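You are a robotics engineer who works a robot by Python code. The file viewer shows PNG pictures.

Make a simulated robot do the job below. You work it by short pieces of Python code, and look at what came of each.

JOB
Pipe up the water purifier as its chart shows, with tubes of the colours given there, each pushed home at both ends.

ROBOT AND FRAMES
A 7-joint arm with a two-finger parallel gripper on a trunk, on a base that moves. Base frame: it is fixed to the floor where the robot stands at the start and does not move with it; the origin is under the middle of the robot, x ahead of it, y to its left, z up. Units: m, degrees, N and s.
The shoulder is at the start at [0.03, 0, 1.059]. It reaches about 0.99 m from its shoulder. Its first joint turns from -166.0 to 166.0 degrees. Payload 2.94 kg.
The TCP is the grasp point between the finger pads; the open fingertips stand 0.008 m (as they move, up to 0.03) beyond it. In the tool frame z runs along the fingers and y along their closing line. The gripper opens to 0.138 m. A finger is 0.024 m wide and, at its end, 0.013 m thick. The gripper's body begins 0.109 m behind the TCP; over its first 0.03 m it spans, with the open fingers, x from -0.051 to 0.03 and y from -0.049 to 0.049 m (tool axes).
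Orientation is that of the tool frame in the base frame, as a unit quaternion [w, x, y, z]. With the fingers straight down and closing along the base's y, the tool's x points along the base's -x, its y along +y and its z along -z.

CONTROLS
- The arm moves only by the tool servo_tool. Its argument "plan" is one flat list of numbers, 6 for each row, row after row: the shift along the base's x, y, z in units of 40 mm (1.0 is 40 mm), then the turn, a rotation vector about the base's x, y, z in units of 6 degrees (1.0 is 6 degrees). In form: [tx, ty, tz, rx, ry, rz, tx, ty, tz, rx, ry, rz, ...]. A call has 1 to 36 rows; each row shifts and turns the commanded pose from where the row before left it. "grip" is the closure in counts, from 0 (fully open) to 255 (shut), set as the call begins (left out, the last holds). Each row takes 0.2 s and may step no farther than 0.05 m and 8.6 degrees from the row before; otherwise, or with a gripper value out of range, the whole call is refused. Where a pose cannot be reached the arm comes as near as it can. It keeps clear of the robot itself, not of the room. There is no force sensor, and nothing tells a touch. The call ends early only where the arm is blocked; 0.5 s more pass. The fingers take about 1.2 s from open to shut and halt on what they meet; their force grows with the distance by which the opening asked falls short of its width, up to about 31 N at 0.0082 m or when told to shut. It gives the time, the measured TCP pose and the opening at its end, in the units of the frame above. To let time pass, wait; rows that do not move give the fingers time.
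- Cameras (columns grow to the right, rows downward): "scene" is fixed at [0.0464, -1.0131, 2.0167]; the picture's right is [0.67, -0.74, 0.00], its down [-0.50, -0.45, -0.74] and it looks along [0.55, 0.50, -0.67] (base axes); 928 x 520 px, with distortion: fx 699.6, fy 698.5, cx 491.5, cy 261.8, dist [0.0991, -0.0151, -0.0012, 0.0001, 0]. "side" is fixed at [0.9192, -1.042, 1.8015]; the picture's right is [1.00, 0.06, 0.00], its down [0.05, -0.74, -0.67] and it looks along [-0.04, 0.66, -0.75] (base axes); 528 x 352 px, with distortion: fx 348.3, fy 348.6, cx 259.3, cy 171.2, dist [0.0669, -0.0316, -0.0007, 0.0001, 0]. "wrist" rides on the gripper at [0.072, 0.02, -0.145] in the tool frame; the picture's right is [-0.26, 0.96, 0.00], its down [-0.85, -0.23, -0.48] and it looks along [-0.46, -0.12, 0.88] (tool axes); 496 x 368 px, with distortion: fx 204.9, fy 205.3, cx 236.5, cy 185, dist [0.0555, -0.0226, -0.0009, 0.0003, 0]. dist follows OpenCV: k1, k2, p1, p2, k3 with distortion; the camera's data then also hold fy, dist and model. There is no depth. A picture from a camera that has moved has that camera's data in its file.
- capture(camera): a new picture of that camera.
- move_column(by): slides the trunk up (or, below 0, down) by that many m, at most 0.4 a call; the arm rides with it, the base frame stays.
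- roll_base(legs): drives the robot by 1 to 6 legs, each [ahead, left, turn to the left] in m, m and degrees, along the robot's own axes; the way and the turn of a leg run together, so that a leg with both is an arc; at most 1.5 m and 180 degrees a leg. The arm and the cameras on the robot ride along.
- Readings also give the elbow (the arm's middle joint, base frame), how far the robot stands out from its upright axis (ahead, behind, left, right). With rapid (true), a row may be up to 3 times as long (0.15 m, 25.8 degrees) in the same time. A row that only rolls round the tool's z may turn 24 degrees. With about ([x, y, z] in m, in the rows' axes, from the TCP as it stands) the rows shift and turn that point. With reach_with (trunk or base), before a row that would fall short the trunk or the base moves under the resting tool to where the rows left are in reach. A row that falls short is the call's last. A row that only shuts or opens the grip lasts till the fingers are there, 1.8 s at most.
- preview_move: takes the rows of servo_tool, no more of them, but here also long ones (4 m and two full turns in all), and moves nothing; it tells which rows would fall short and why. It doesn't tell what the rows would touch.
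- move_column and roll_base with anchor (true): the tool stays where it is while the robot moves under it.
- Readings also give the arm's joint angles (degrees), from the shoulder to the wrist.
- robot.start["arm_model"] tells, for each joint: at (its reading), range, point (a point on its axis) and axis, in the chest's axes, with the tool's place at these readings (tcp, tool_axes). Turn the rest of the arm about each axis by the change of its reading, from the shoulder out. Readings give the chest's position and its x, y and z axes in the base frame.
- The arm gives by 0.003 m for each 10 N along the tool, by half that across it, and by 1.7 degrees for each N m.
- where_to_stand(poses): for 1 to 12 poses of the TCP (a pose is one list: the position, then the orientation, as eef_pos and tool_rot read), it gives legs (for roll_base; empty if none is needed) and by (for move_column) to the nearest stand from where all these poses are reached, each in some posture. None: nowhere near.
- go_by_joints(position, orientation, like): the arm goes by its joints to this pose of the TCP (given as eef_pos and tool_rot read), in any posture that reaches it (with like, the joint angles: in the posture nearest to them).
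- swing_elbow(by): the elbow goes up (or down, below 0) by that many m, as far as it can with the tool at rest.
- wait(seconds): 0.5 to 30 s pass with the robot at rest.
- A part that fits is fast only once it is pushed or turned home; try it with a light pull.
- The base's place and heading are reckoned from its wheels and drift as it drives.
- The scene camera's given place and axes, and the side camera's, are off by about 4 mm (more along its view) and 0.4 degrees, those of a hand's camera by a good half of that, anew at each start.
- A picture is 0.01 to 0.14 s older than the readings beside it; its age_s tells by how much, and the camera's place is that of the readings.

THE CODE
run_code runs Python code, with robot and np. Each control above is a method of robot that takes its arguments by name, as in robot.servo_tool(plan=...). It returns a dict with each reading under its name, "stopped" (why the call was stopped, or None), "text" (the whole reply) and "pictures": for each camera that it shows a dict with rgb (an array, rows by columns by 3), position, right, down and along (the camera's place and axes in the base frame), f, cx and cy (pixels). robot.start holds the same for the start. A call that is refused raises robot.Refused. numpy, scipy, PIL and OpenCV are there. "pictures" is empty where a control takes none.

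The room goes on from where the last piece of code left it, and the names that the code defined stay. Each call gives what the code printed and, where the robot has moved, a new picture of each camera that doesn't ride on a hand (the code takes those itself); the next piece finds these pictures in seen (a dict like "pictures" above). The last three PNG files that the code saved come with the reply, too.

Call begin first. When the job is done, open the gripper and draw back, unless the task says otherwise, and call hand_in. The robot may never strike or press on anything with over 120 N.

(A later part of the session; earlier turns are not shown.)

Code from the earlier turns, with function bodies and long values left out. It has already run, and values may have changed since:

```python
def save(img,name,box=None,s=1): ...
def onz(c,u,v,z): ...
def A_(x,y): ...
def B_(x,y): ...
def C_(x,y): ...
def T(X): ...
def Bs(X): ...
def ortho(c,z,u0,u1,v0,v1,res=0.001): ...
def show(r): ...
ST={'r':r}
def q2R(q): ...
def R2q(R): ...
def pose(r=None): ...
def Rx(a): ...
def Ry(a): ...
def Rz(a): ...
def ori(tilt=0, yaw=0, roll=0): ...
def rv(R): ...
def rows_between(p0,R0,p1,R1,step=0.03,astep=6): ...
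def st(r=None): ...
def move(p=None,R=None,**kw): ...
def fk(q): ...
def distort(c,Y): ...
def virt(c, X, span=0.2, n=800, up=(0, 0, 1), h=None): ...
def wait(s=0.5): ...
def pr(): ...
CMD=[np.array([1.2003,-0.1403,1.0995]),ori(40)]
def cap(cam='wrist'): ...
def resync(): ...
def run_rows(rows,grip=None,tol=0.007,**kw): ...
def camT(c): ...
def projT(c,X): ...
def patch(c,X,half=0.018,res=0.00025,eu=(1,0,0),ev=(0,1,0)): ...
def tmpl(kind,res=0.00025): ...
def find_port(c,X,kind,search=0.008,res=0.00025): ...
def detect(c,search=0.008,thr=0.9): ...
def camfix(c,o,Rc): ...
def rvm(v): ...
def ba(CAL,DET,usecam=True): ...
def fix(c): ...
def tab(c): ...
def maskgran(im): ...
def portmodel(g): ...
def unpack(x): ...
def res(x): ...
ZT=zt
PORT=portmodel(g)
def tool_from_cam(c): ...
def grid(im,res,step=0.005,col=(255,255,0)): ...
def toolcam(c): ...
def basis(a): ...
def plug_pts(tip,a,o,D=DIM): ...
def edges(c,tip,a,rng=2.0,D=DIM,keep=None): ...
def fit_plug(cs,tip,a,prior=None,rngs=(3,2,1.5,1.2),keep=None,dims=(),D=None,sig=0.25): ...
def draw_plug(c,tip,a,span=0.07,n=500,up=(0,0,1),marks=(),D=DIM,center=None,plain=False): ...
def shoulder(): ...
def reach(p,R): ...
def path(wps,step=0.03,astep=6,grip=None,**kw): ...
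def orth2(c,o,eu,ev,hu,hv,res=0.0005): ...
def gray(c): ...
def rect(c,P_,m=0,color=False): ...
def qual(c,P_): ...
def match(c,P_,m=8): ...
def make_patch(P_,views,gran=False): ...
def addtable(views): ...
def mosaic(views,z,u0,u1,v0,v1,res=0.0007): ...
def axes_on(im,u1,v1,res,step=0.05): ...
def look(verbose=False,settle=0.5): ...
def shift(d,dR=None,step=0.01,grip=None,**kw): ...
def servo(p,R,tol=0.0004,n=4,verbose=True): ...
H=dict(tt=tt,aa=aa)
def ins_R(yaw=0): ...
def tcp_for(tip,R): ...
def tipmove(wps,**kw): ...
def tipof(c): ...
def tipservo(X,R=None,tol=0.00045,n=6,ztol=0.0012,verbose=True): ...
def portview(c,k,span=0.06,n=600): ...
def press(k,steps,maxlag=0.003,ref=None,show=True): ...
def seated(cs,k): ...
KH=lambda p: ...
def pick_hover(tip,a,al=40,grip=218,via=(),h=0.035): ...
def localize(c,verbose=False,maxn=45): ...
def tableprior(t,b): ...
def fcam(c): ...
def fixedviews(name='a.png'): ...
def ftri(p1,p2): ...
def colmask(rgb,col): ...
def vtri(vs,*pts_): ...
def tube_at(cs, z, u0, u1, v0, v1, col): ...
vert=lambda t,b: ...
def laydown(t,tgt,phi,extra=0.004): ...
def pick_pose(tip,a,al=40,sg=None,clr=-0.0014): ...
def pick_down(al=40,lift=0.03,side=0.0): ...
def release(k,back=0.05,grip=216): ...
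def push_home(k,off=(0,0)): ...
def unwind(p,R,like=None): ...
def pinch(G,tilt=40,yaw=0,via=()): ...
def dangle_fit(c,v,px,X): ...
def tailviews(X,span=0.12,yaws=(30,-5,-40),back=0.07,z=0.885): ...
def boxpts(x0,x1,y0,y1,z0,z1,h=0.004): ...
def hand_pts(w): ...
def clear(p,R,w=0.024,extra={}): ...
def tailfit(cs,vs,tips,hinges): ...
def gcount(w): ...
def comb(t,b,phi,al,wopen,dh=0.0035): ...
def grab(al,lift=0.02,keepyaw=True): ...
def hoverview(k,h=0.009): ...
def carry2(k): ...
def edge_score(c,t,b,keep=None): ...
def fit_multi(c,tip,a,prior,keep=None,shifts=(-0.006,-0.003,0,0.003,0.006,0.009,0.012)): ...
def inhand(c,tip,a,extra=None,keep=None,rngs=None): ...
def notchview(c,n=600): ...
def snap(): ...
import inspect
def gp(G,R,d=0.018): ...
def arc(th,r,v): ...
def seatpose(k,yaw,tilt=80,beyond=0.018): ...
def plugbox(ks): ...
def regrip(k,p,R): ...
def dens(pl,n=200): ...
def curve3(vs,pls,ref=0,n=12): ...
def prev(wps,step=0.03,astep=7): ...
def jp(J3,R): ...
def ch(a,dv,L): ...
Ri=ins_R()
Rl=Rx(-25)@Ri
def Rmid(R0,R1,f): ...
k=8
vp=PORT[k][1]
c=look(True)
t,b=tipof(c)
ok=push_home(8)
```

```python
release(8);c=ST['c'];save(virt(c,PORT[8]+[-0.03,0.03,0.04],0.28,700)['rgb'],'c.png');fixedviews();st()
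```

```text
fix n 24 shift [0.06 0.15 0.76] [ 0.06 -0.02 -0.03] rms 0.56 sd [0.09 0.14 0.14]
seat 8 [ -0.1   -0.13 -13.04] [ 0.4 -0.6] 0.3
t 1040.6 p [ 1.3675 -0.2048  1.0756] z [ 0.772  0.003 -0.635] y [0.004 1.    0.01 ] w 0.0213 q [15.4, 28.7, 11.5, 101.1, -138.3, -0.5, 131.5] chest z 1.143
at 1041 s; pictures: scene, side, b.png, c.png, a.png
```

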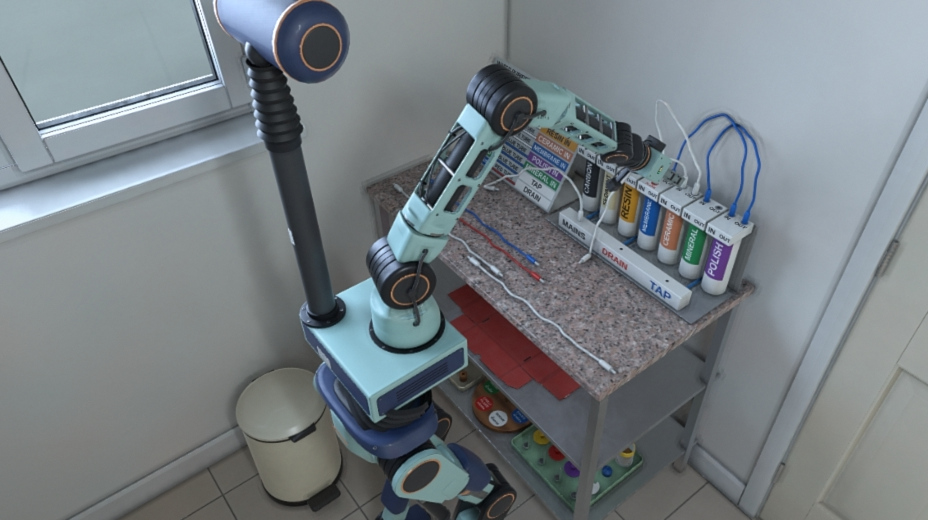

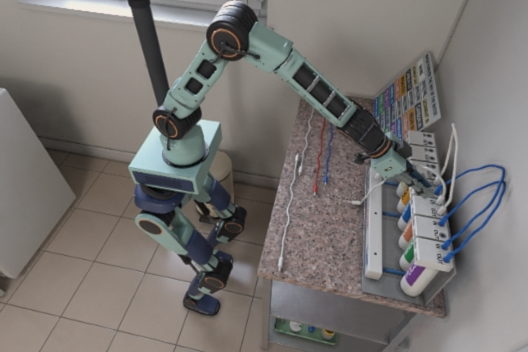

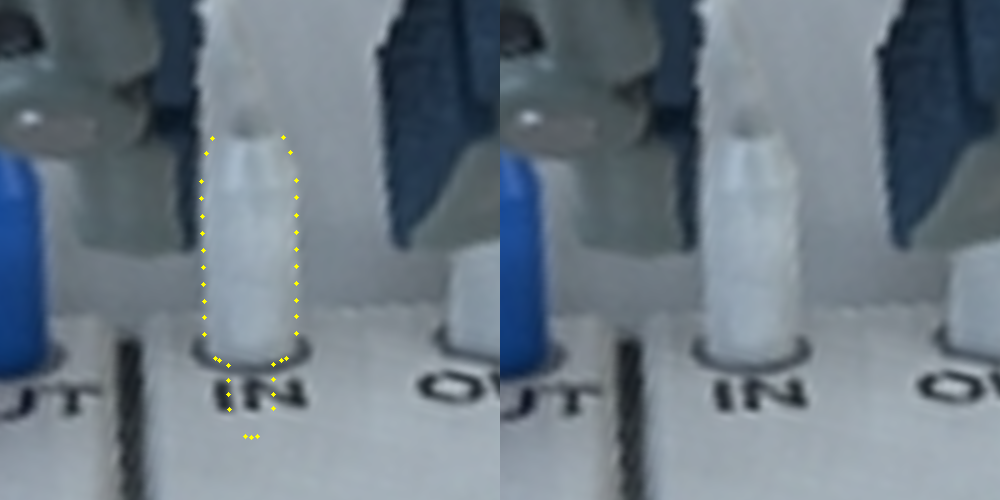

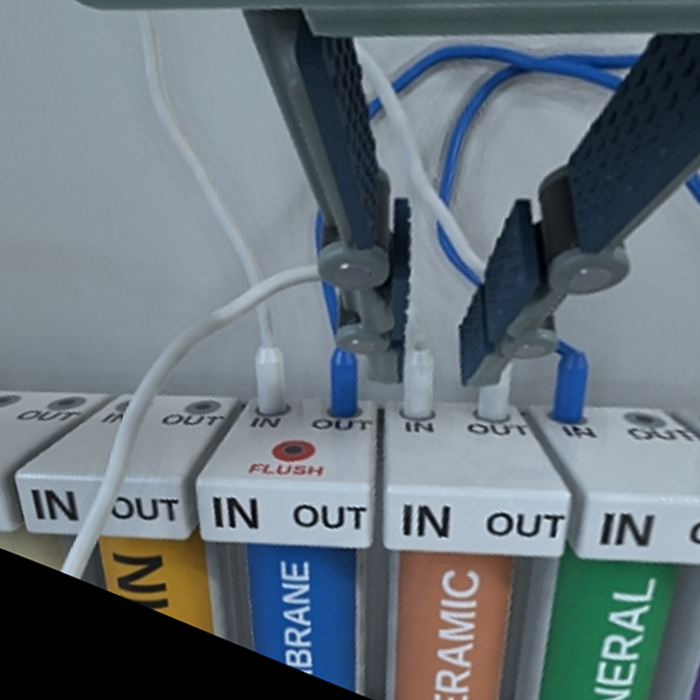

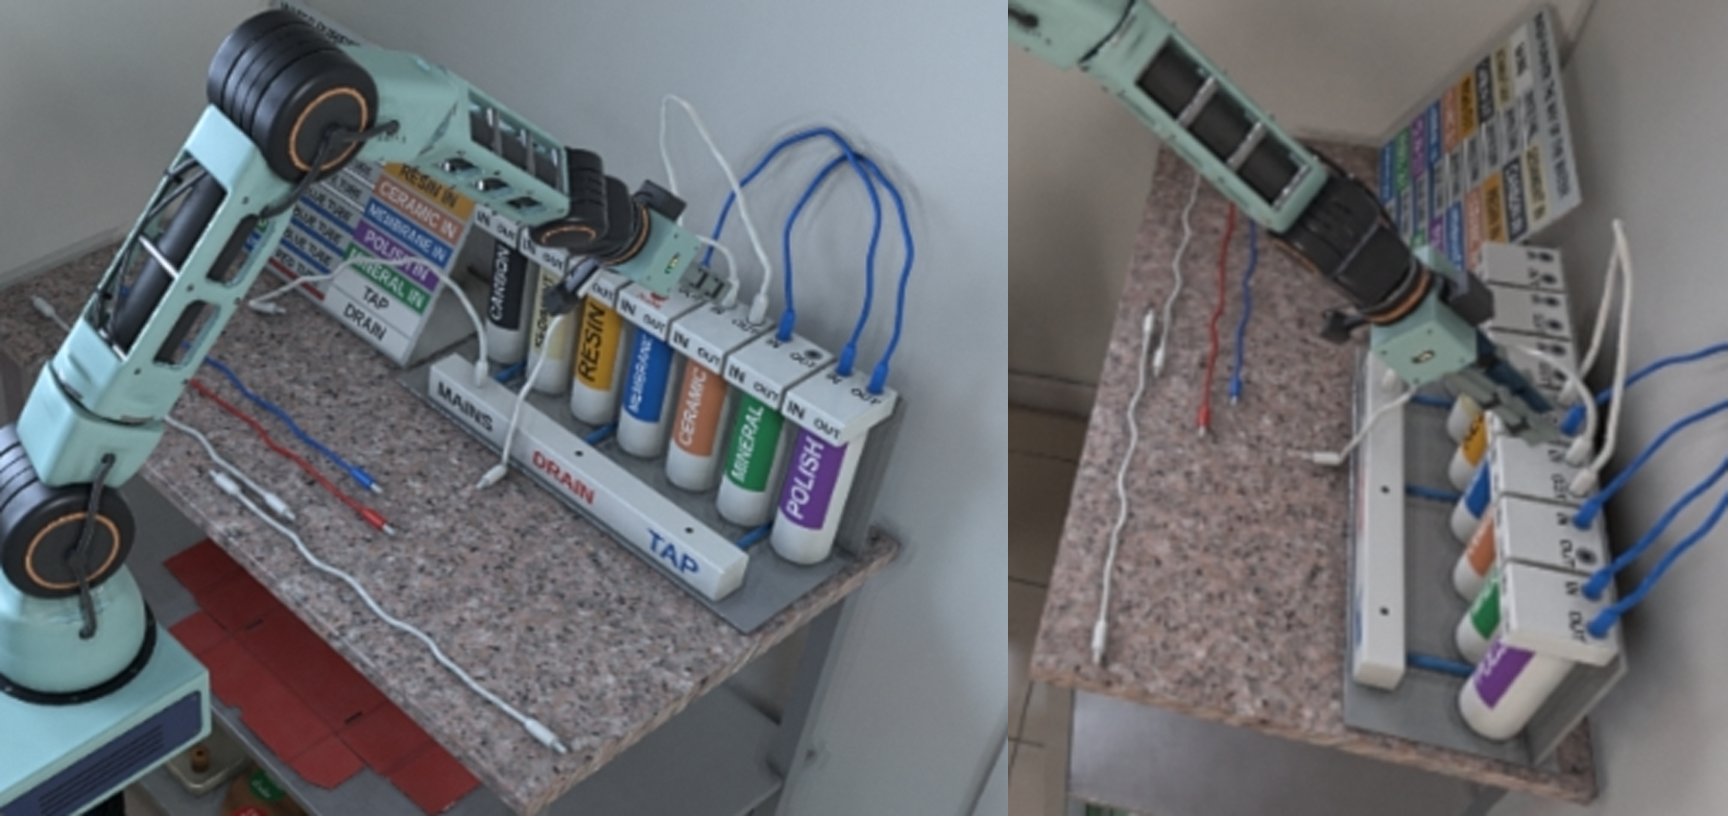

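```python
X,e=ftri((492,476),(1326,458));print(X,e)
path([([1.30,-0.22,1.12],ori(45,0)),([1.17,-0.2,1.12],ori(25,0))],step=0.025)
unwind([1.12,-0.15,1.08],ori(15,0))
X[2]=ZT+0.0066
move([1.14,X[1],0.95],ori(15,15),grip=100)
cs,vs=tailviews(X);st()
```

```text
[ 1.2451 -0.0843  0.8047] [0.0003, 0.0003]
t 1047.8 p [ 1.1201 -0.1491  1.0801] z [ 0.257 -0.001 -0.966] y [ 0.003  1.    -0.001] w 0.0213 q [16.5, 5.7, 17.8, 116.5, -3.2, 43.2, 3.8] chest z 1.1432 
t 1055.3 p [ 1.174  -0.0454  0.8846] z [ 0.2   -0.163 -0.966] y [0.64  0.769 0.002] w 0.0843 q [-34.1, 38.8, -19.9, 106.9, -1.0, 28.2, 60.3] chest z 1.1432
at 1055 s; pictures: scene, side, b.png
```

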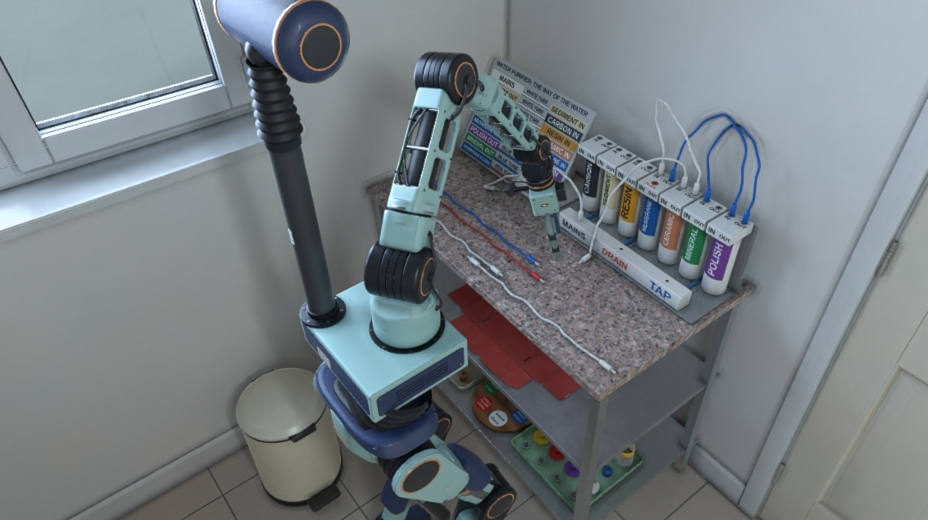

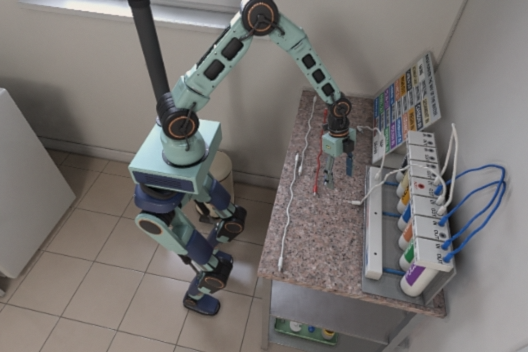

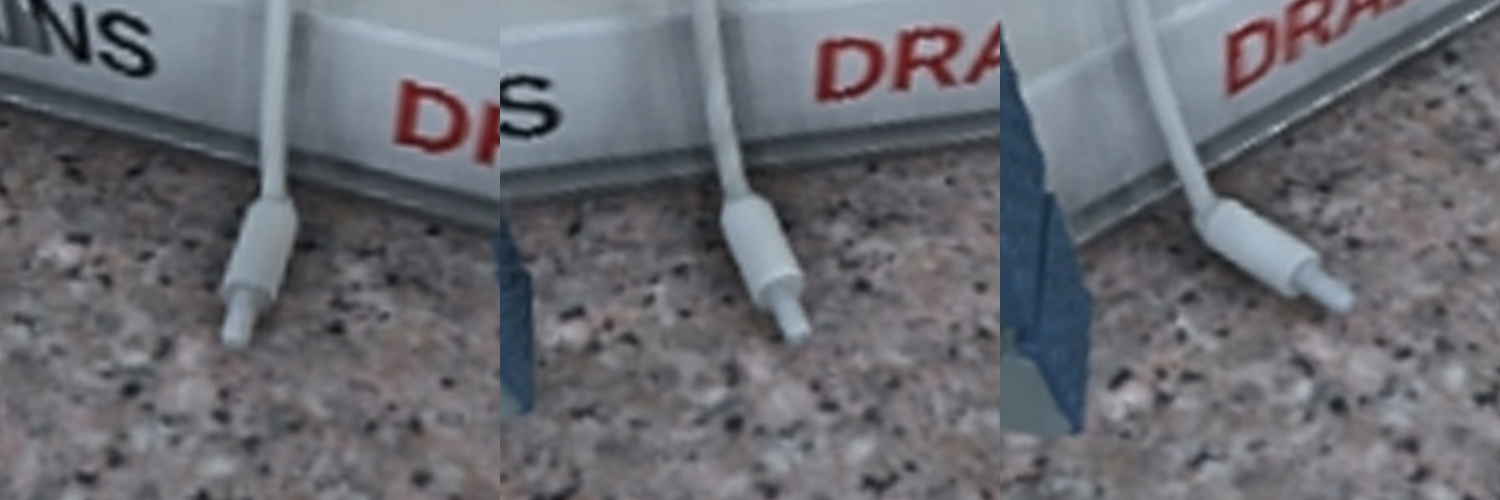

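```python
t,b=tailfit(cs,vs,[(233,340),(798,338),(1347,303)],[(274,208),(738,203),(1209,215)])
```

```text
0.0005 0.0003 [ 1.2181 -0.0904  0.8083] [-0.9917 -0.1278  0.014 ] rms 0.61 [0.12 0.09 0.2 ] h 6.5 hinge [ 1.2642 -0.0845  0.8076] phi 187
at 1055 s; pictures: c.png
```

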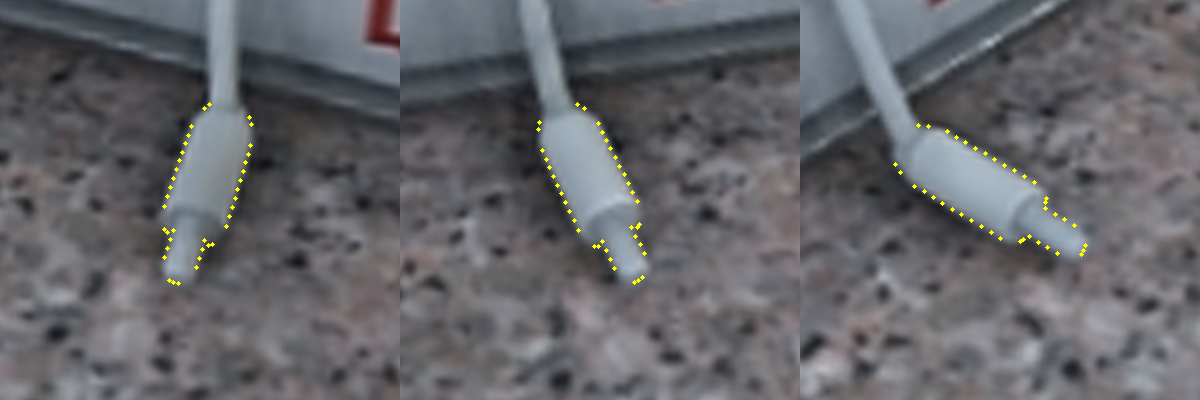

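```python
comb(t,b,186,10,0.032);st()
```

```text
{'finger': '9 plate, table 4', 'body': '25 heads, table 134', 'cam': '110 heads, table 171'} {'finger': '9 plate, table 0', 'body': '25 heads, table 131', 'cam': '109 heads, table 167'}
at [0.2 0.2 3.4]
plug [ 1.2138 -0.0896  0.8086] [-0.988  -0.1543  0.0037] rms 0.59
t 1064.6 p [ 1.2521 -0.0862  0.8345] z [-0.167 -0.017 -0.986] y [-0.114  0.994  0.002] w 0.0202 q [-3.7, 61.9, 4.8, 64.8, -4.4, 63.2, 2.7] chest z 1.1434
at 1065 s; pictures: scene, side, b.png
```

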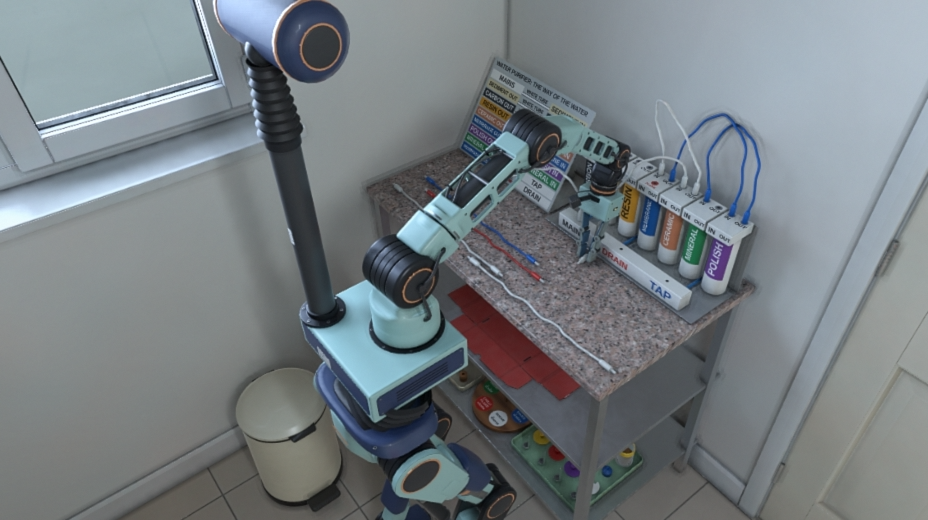

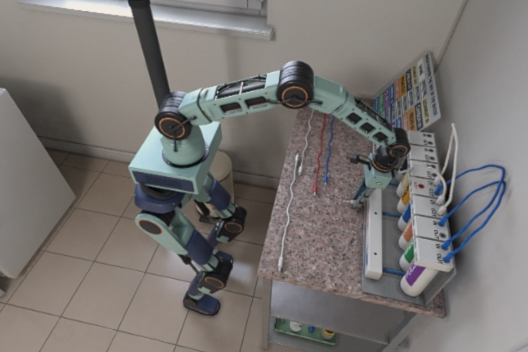

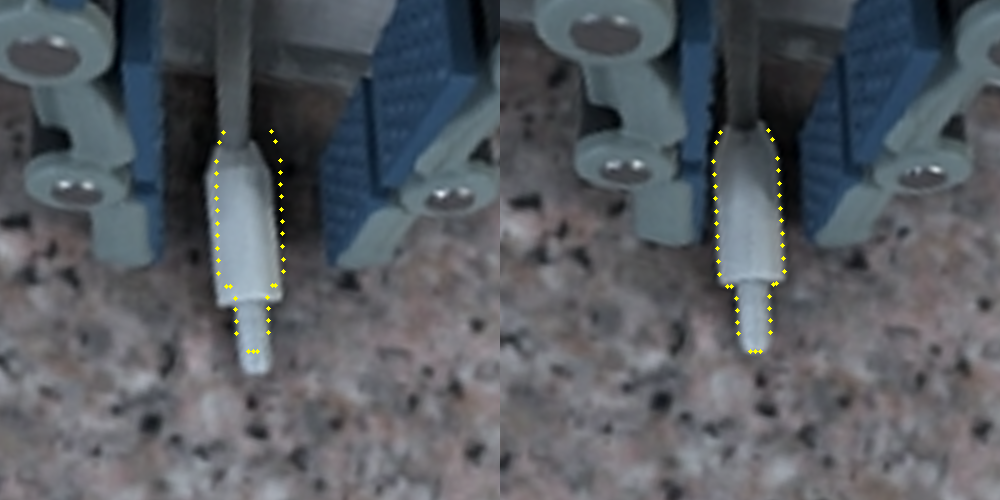

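```python
grab(10);st()
```

```text
{'finger': '13 plate, table 0', 'body': '30 heads, table 131', 'cam': '114 heads, table 167'}
down [-0.47 -0.09 -0.06]
  scores [(33.0, -0.1), (32.3, -0.1), (32.0, -0.1), (18.3, -7.4), (18.2, 5.2)]
w 0.0124 tt [0.0282 0.0007 0.0271] alpha 9.5 [0.9862 0.0059 0.1652] rms 0.58 [27] tip beyond fingers 16.0
t 1068.8 p [ 1.2445 -0.0854  0.8494] z [-0.167 -0.017 -0.986] y [-0.114  0.994  0.002] w 0.0124 q [-3.7, 59.0, 4.8, 67.9, -4.3, 63.0, 2.9] chest z 1.1434
at 1069 s; pictures: scene, side, b.png
```

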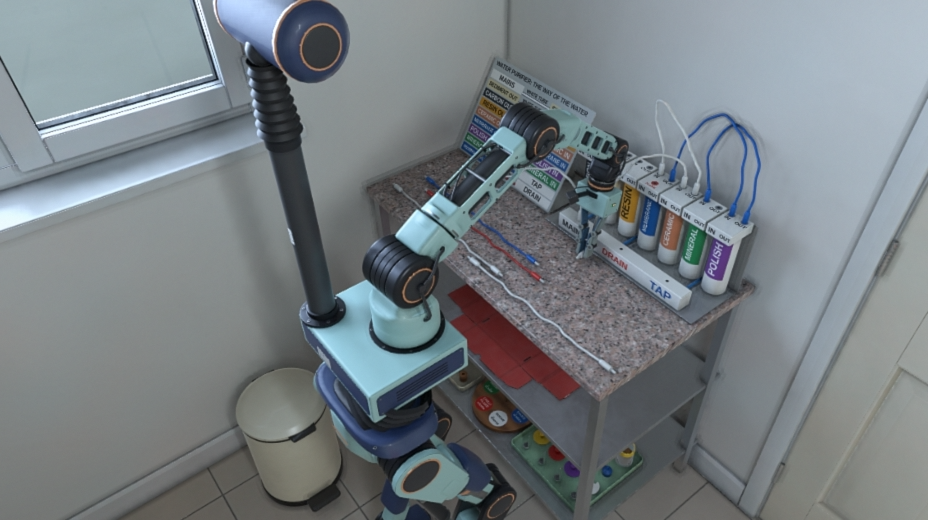

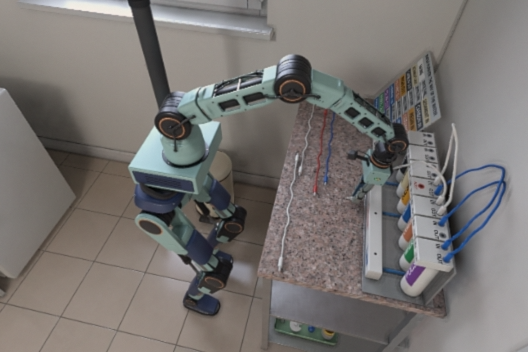

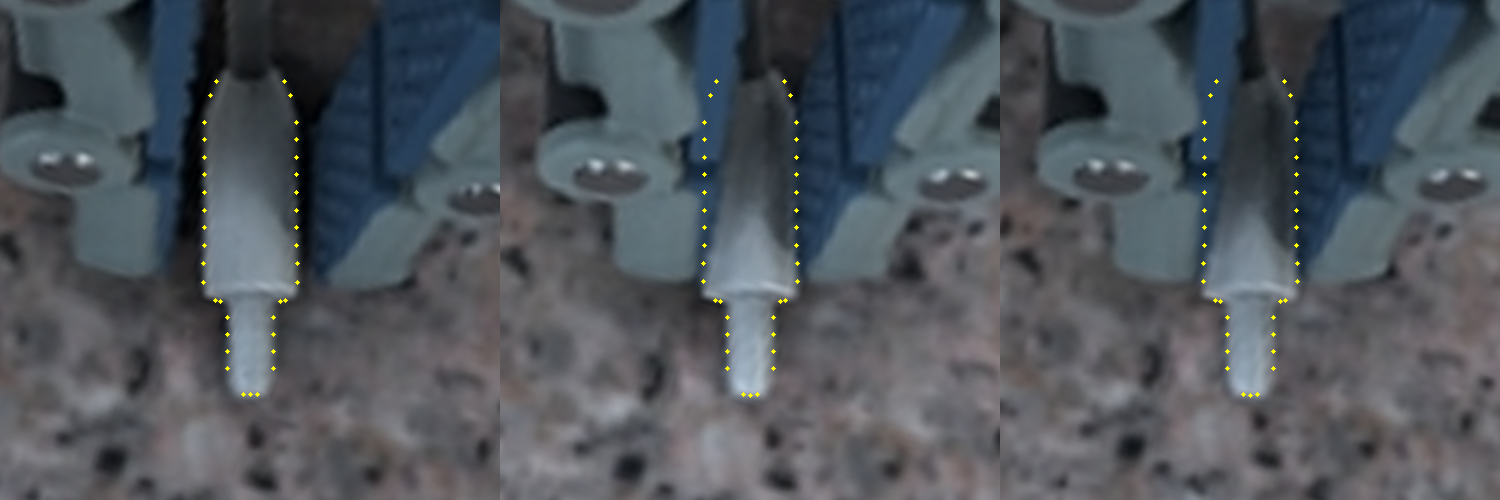

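```python
k=5;Ri=ins_R();v0=(CMD[0]+CMD[1]@H['tt'])[1];v1=PORT[k][1]
tipmove([([1.20,v0,0.93],ori(15,0)),([1.27,(v0+v1)/2,1.04],ori(55,0))],step=0.02,astep=5);fixedviews('c.png')
tipmove([([1.35,v1,1.07],Ri)],step=0.015,astep=5);fixedviews();c=look();save(virt(c,PORT[6]+[0,0,0.08],0.32,700)['rgb'],'b.png');st()
```

```text
t 1075.0 p [ 1.3265 -0.0989  1.1011] z [ 0.987  0.003 -0.159] y [-0.004  1.    -0.007] w 0.0124 q [-44.1, 37.4, -43.3, 123.8, 3.9, -51.3, 22.7] chest z 1.1428
at 1075 s; pictures: scene, side, c.png, a.png, b.png
```

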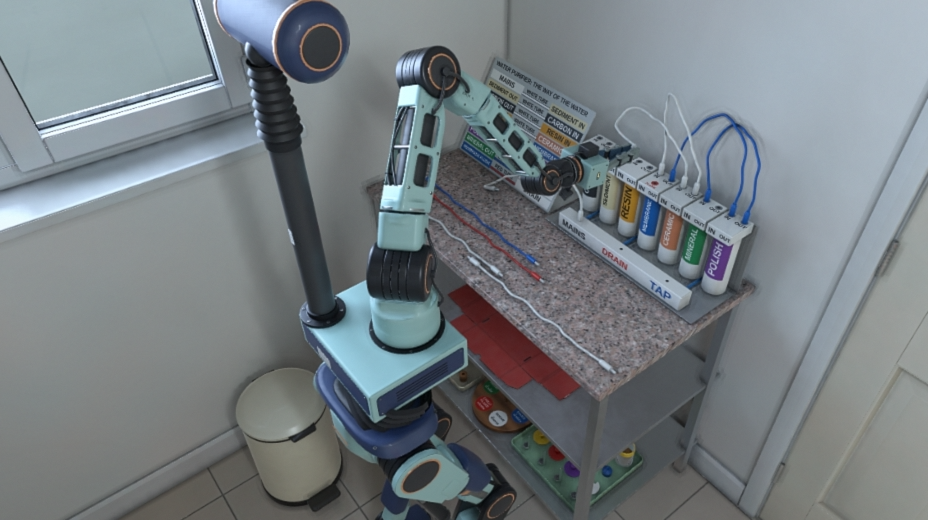

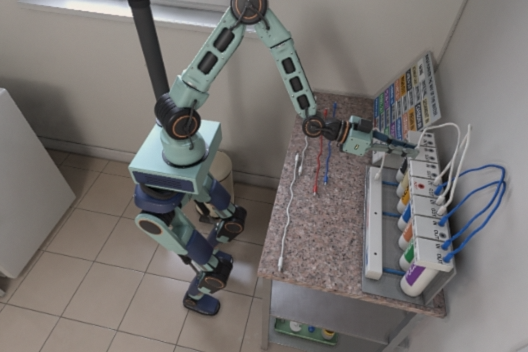

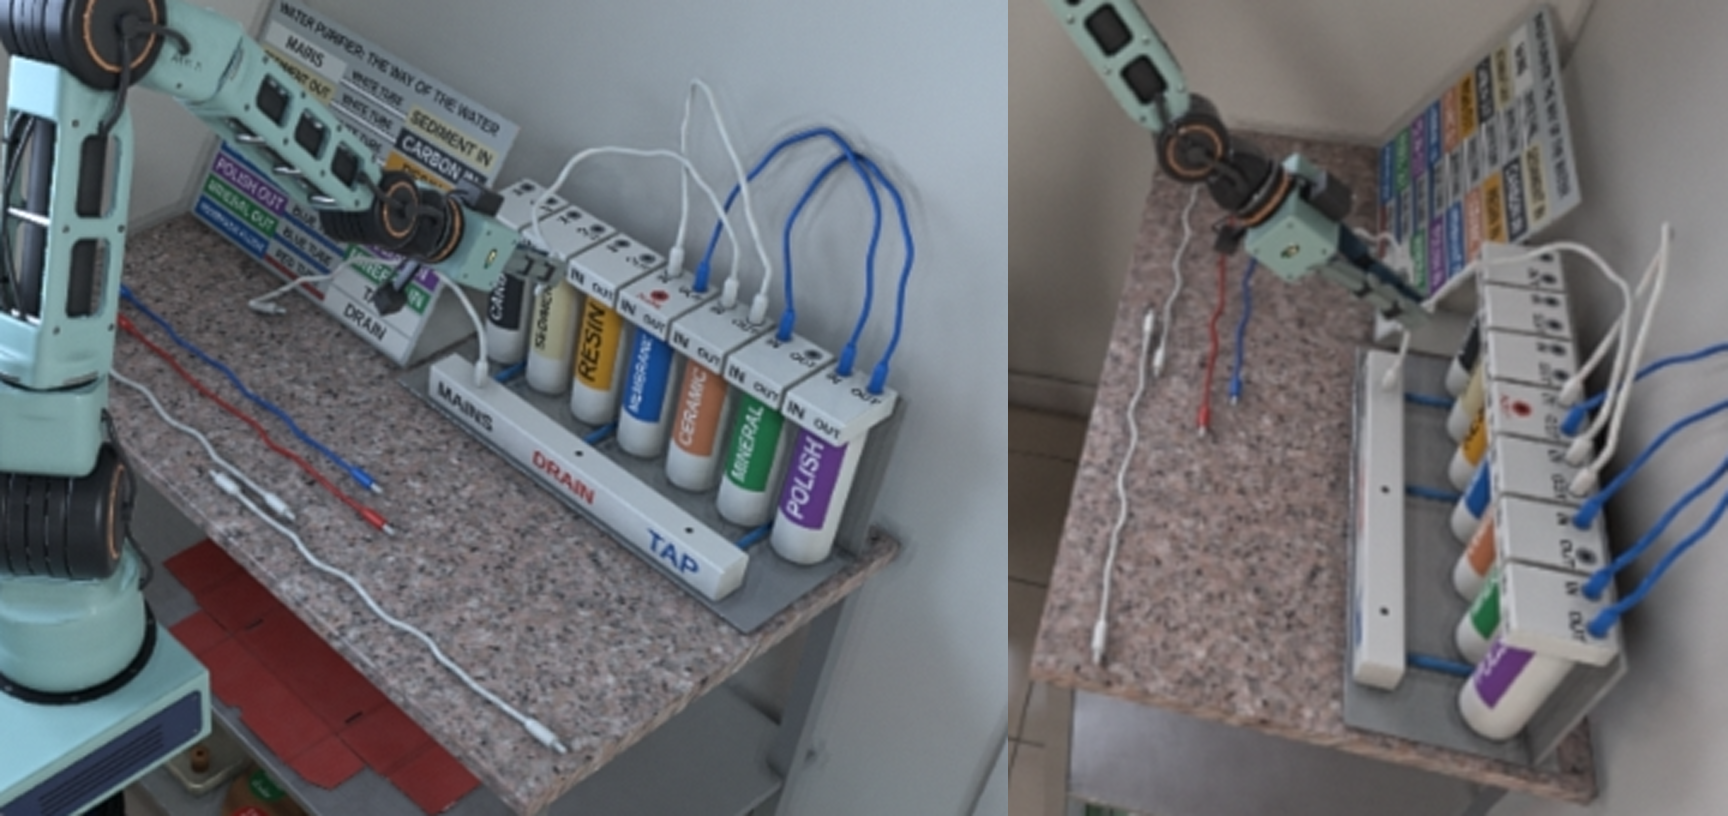

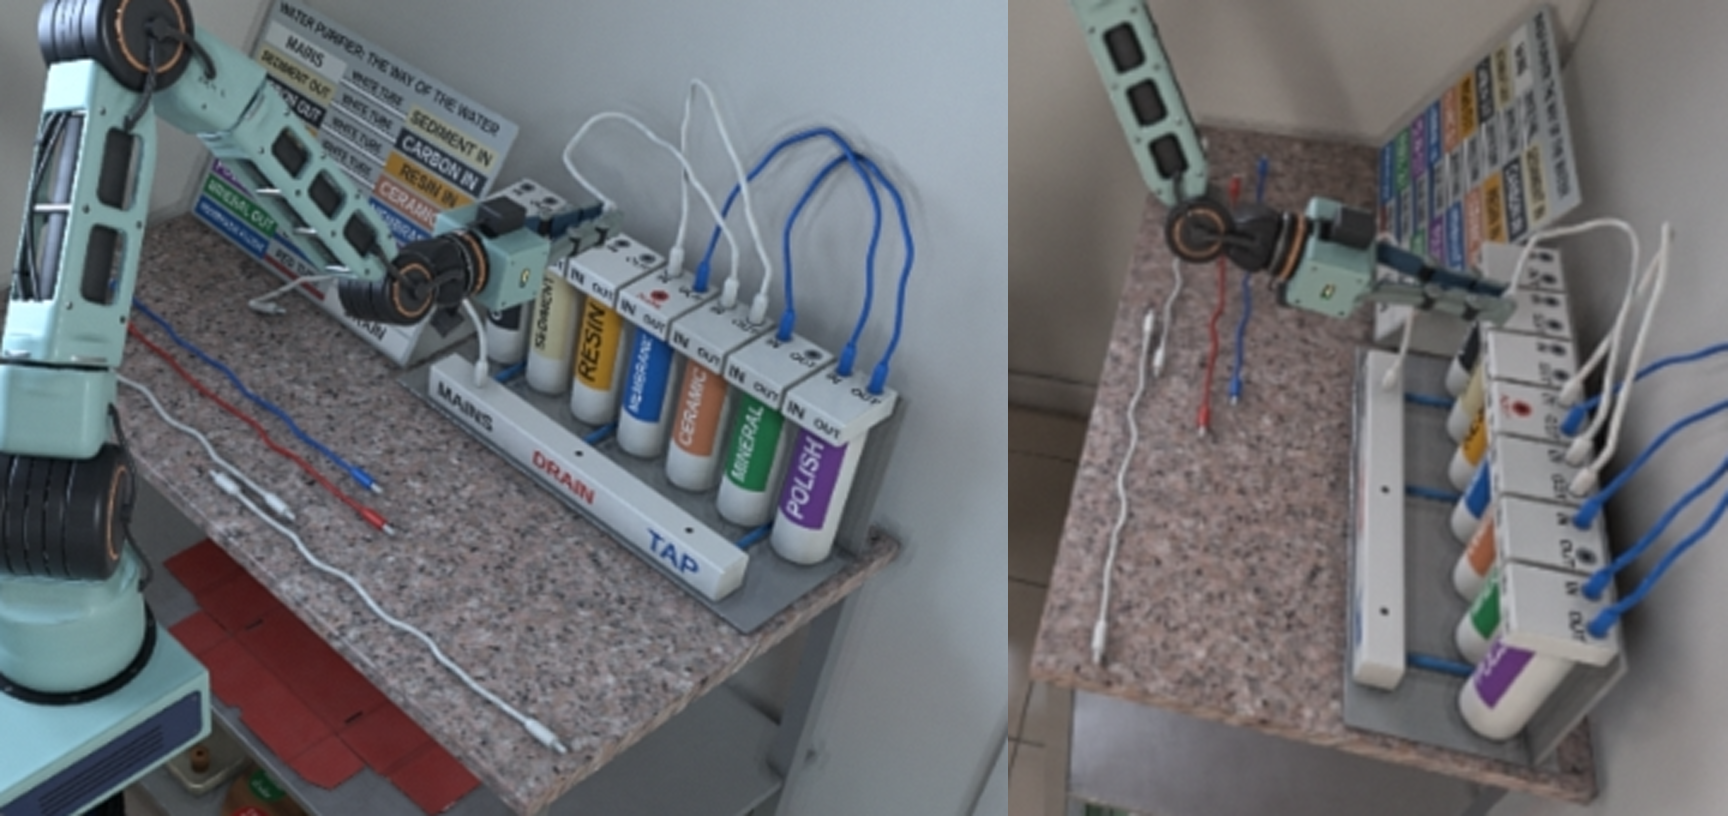

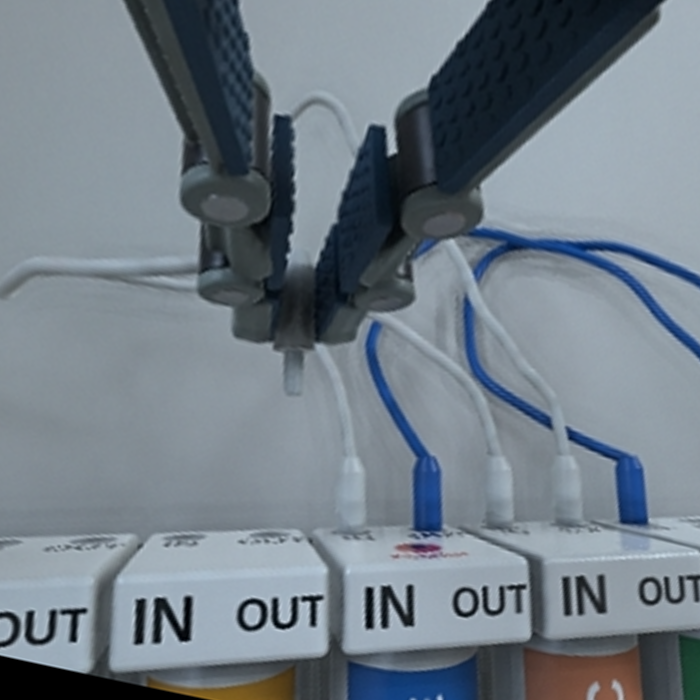

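```python
tipmove([([1.435,v1,1.06],Ri),(PORT[k]+[0,0,0.018],Ri)],step=0.012,astep=5);hoverview(k)
```

```text
tip e [ -1.57   1.34 -10.26] [0.1  0.37 0.  ] n 4 [0.14 0.1  0.09]
 tip e [ 1.4  -0.96  0.16] [0.11 0.22 0.  ] n 5 [0.12 0.11 0.09]
 tip e [-0.23  0.33  0.29] [0.1  0.16 0.  ] n 5 [0.12 0.12 0.09]
t 1080.8 p [ 1.4056 -0.0981  1.0568] z [ 0.987  0.003 -0.162] y [-0.004  1.    -0.007] w 0.0124 q [-36.5, 50.4, -39.0, 107.5, 5.1, -48.1, 26.4] chest z 1.143
at 1081 s; pictures: scene, side, a.png, c.png
```

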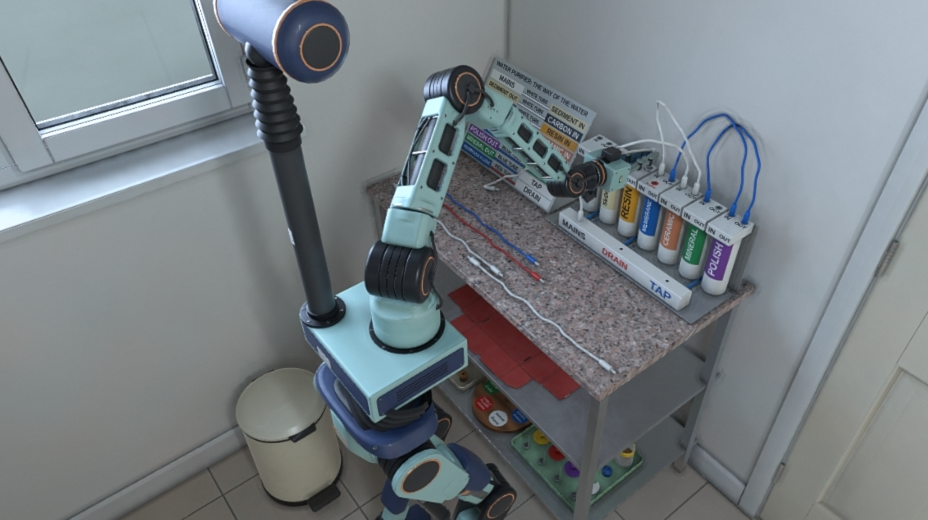

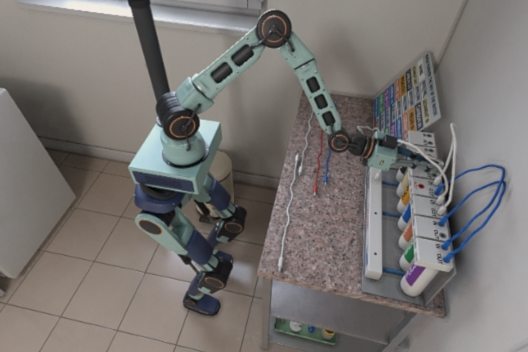

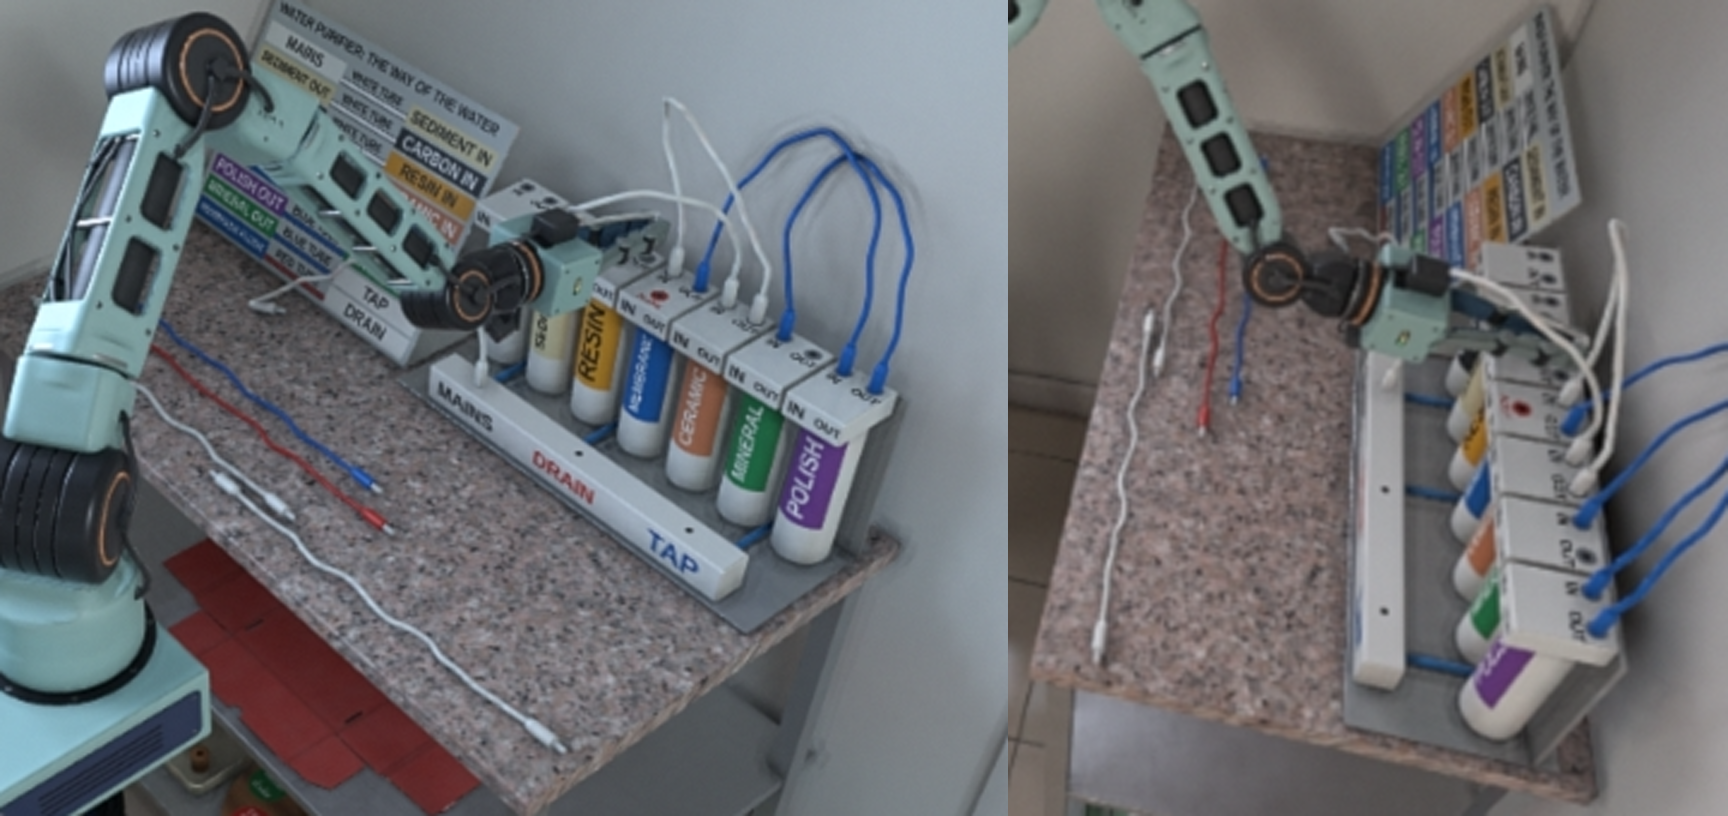

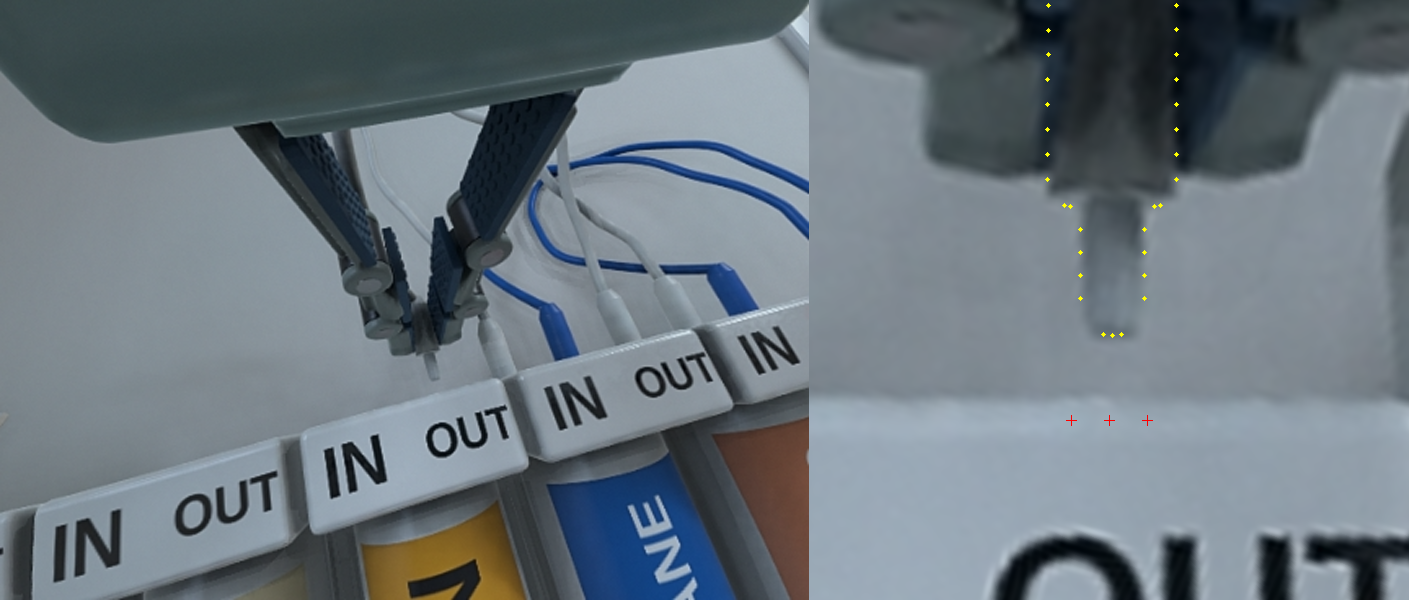

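```python
ok=push_home(5,(-0.0004,0));print(ok);st()
```

```text
start [-0.62  0.67  3.58] n 6 [0.08 0.11 0.09]
 depth/lag: -1.1/-0.5(-0.2,0.4;6) 1.0/-0.6(-0.2,0.3;6) 2.5/-0.1(-0.5,-0.0;7) 3.5/1.0(-0.5,0.0;7) 6.3/0.1(-0.5,-0.1;7) 7.1/1.3(-0.5,-0.0;7) 7.6/2.8(-0.4,-0.0;7) 8.1/4.3(-0.5,-0.0;7) 8.9/5.6(-0.5,-0.0;7) 9.5/6.9(-0.5,0.0;6) 13.2/5.2(-0.5,-0.0;6) 13.9/6.5(-0.4,-0.1;6) 13.7/8.7(-0.4,0.0;6) 13.8/-0.2(-0.5,-0.1;6) 13.8/-1.9(-0.6,-0.0;6) 13.8/5.0(-0.4,-0.1;6) 13.9/9.1(-0.5,-0.0;6) 13.8/0.9(-0.5,-0.1;6)
home 13.68, under the pull 13.77, at last 13.85, w 0.0124
True
t 1105.4 p [ 1.4043 -0.0989  1.0333] z [ 0.987 -0.    -0.159] y [-0.001  1.    -0.007] w 0.0124 q [-36.2, 53.5, -38.4, 107.1, 6.8, -50.3, 26.7] chest z 1.1428
at 1105 s; pictures: scene, side, c.png
```

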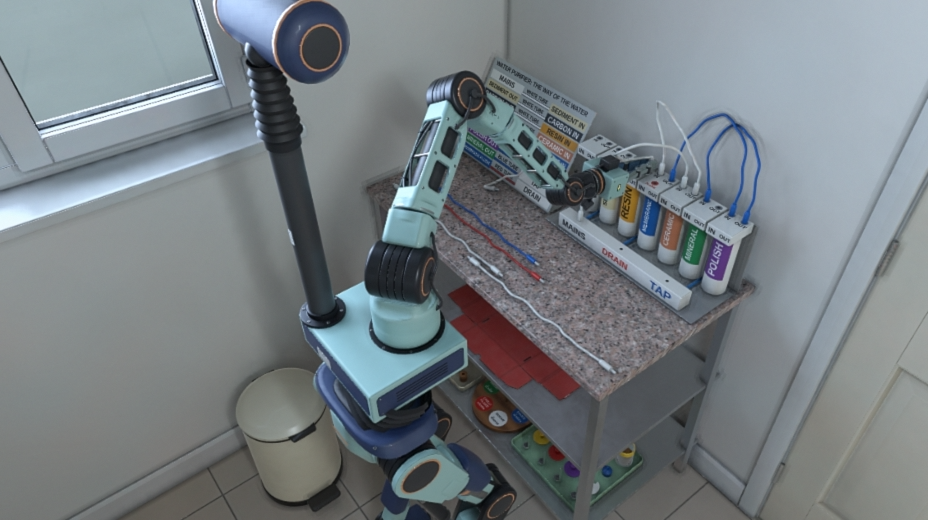

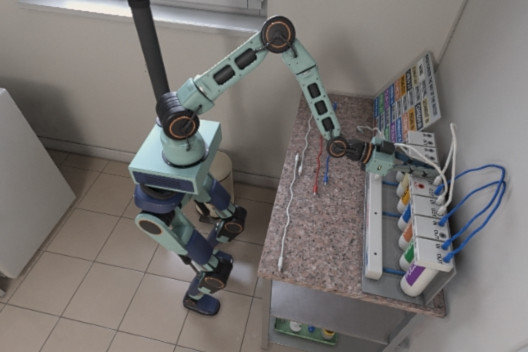

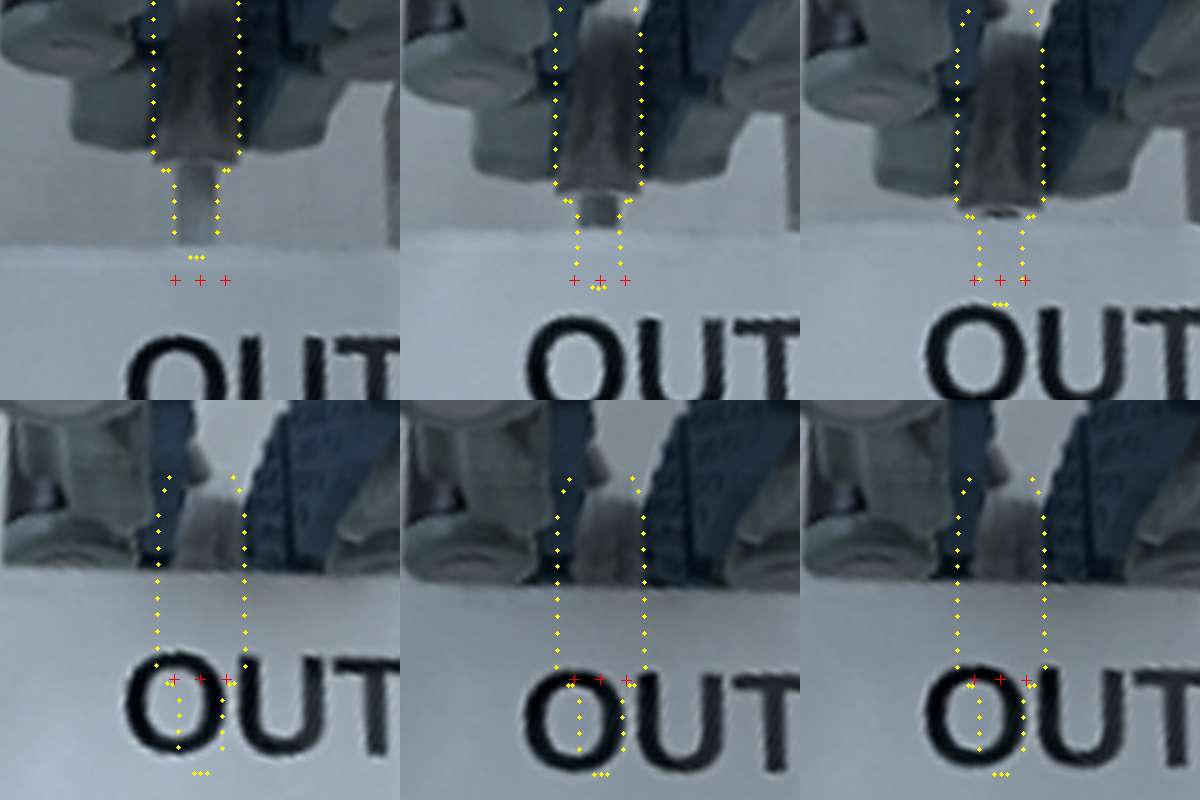

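```python
def trio(X,span=0.26,n=520,name='b.png',c=None):
    c=c or look();s_=fcam(cap('scene'));d_=fcam(cap('side'))
    save(np.hstack([virt(c,X,span,n)['rgb'],virt(s_,X,span*1.25,n)['rgb'],virt(d_,X,span*1.25,n)['rgb']]),name);return c
run_rows([[0]*6]*2,grip=216);shift([-0.025,0,0.003],step=0.008)
trio([1.36,-0.10,1.07]);st()
```

```text
t 1108.4 p [ 1.3805 -0.0985  1.0352] z [ 0.987 -0.002 -0.161] y [-0.     1.    -0.015] w 0.0213 q [-38.0, 51.2, -38.6, 112.2, 7.2, -52.6, 25.6] chest z 1.1429
at 1108 s; pictures: scene, side, b.png
```

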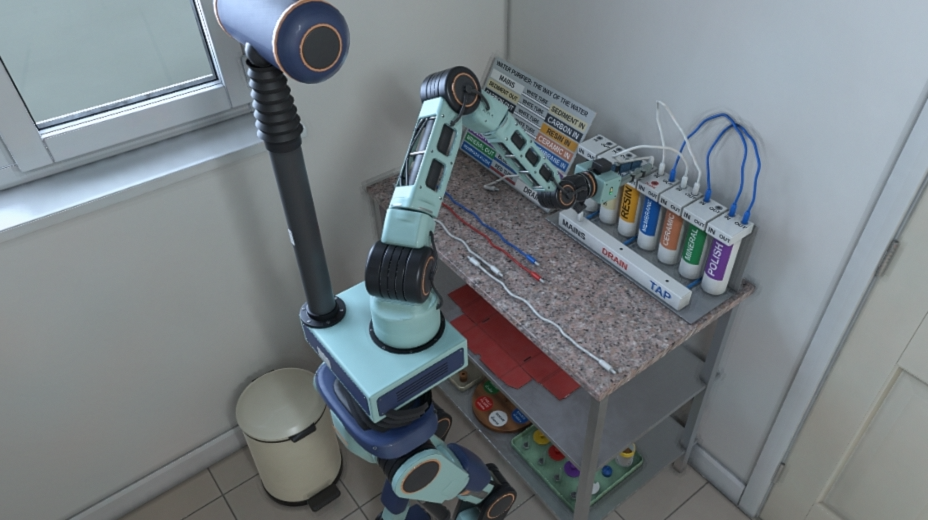

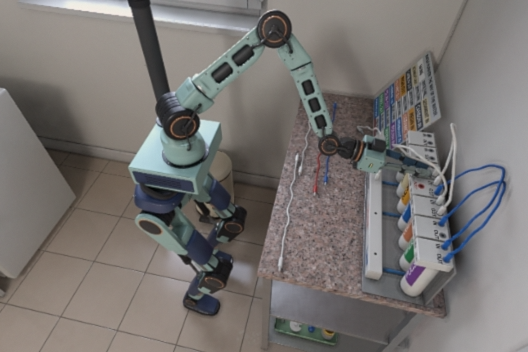

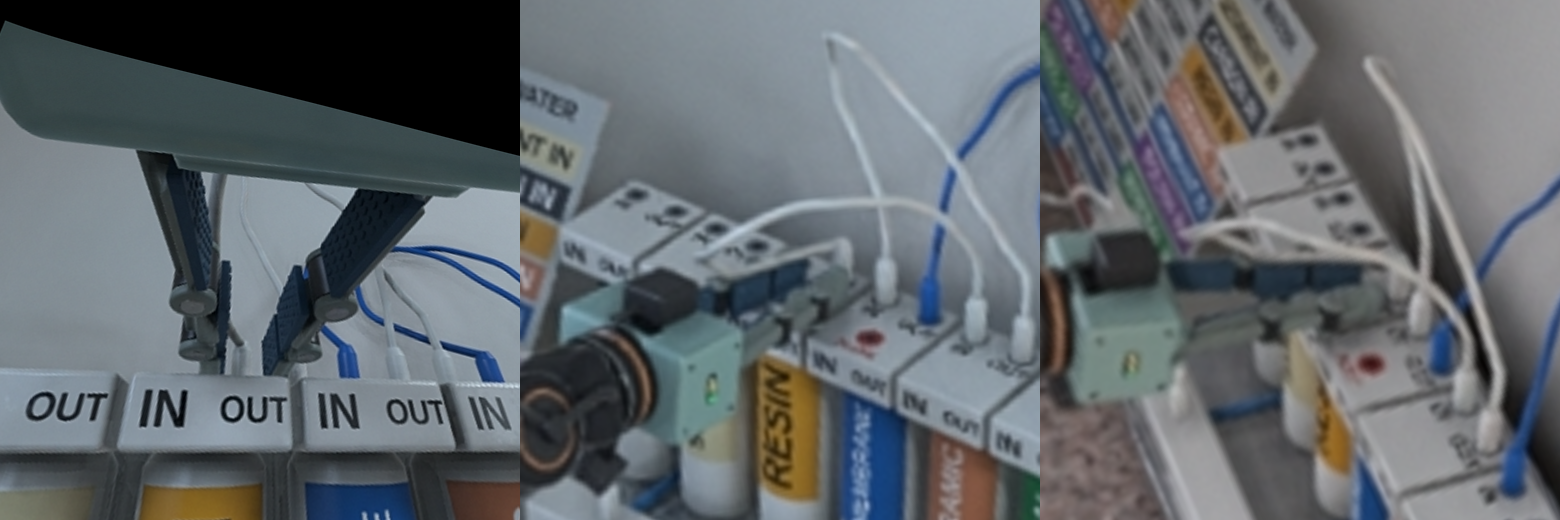

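```python
shift([-0.004,-0.022,0.0],step=0.008,grip=236);shift([-0.004,-0.028,0.0],step=0.008)
trio([1.36,-0.11,1.07]);st()
```

```text
t 1111.1 p [ 1.3732 -0.1484  1.0361] z [ 0.987  0.    -0.163] y [-0.003  1.    -0.015] w 0.0102 q [-33.0, 50.6, -39.8, 114.6, 0.2, -56.8, 29.2] chest z 1.1431
at 1111 s; pictures: scene, side, b.png
```

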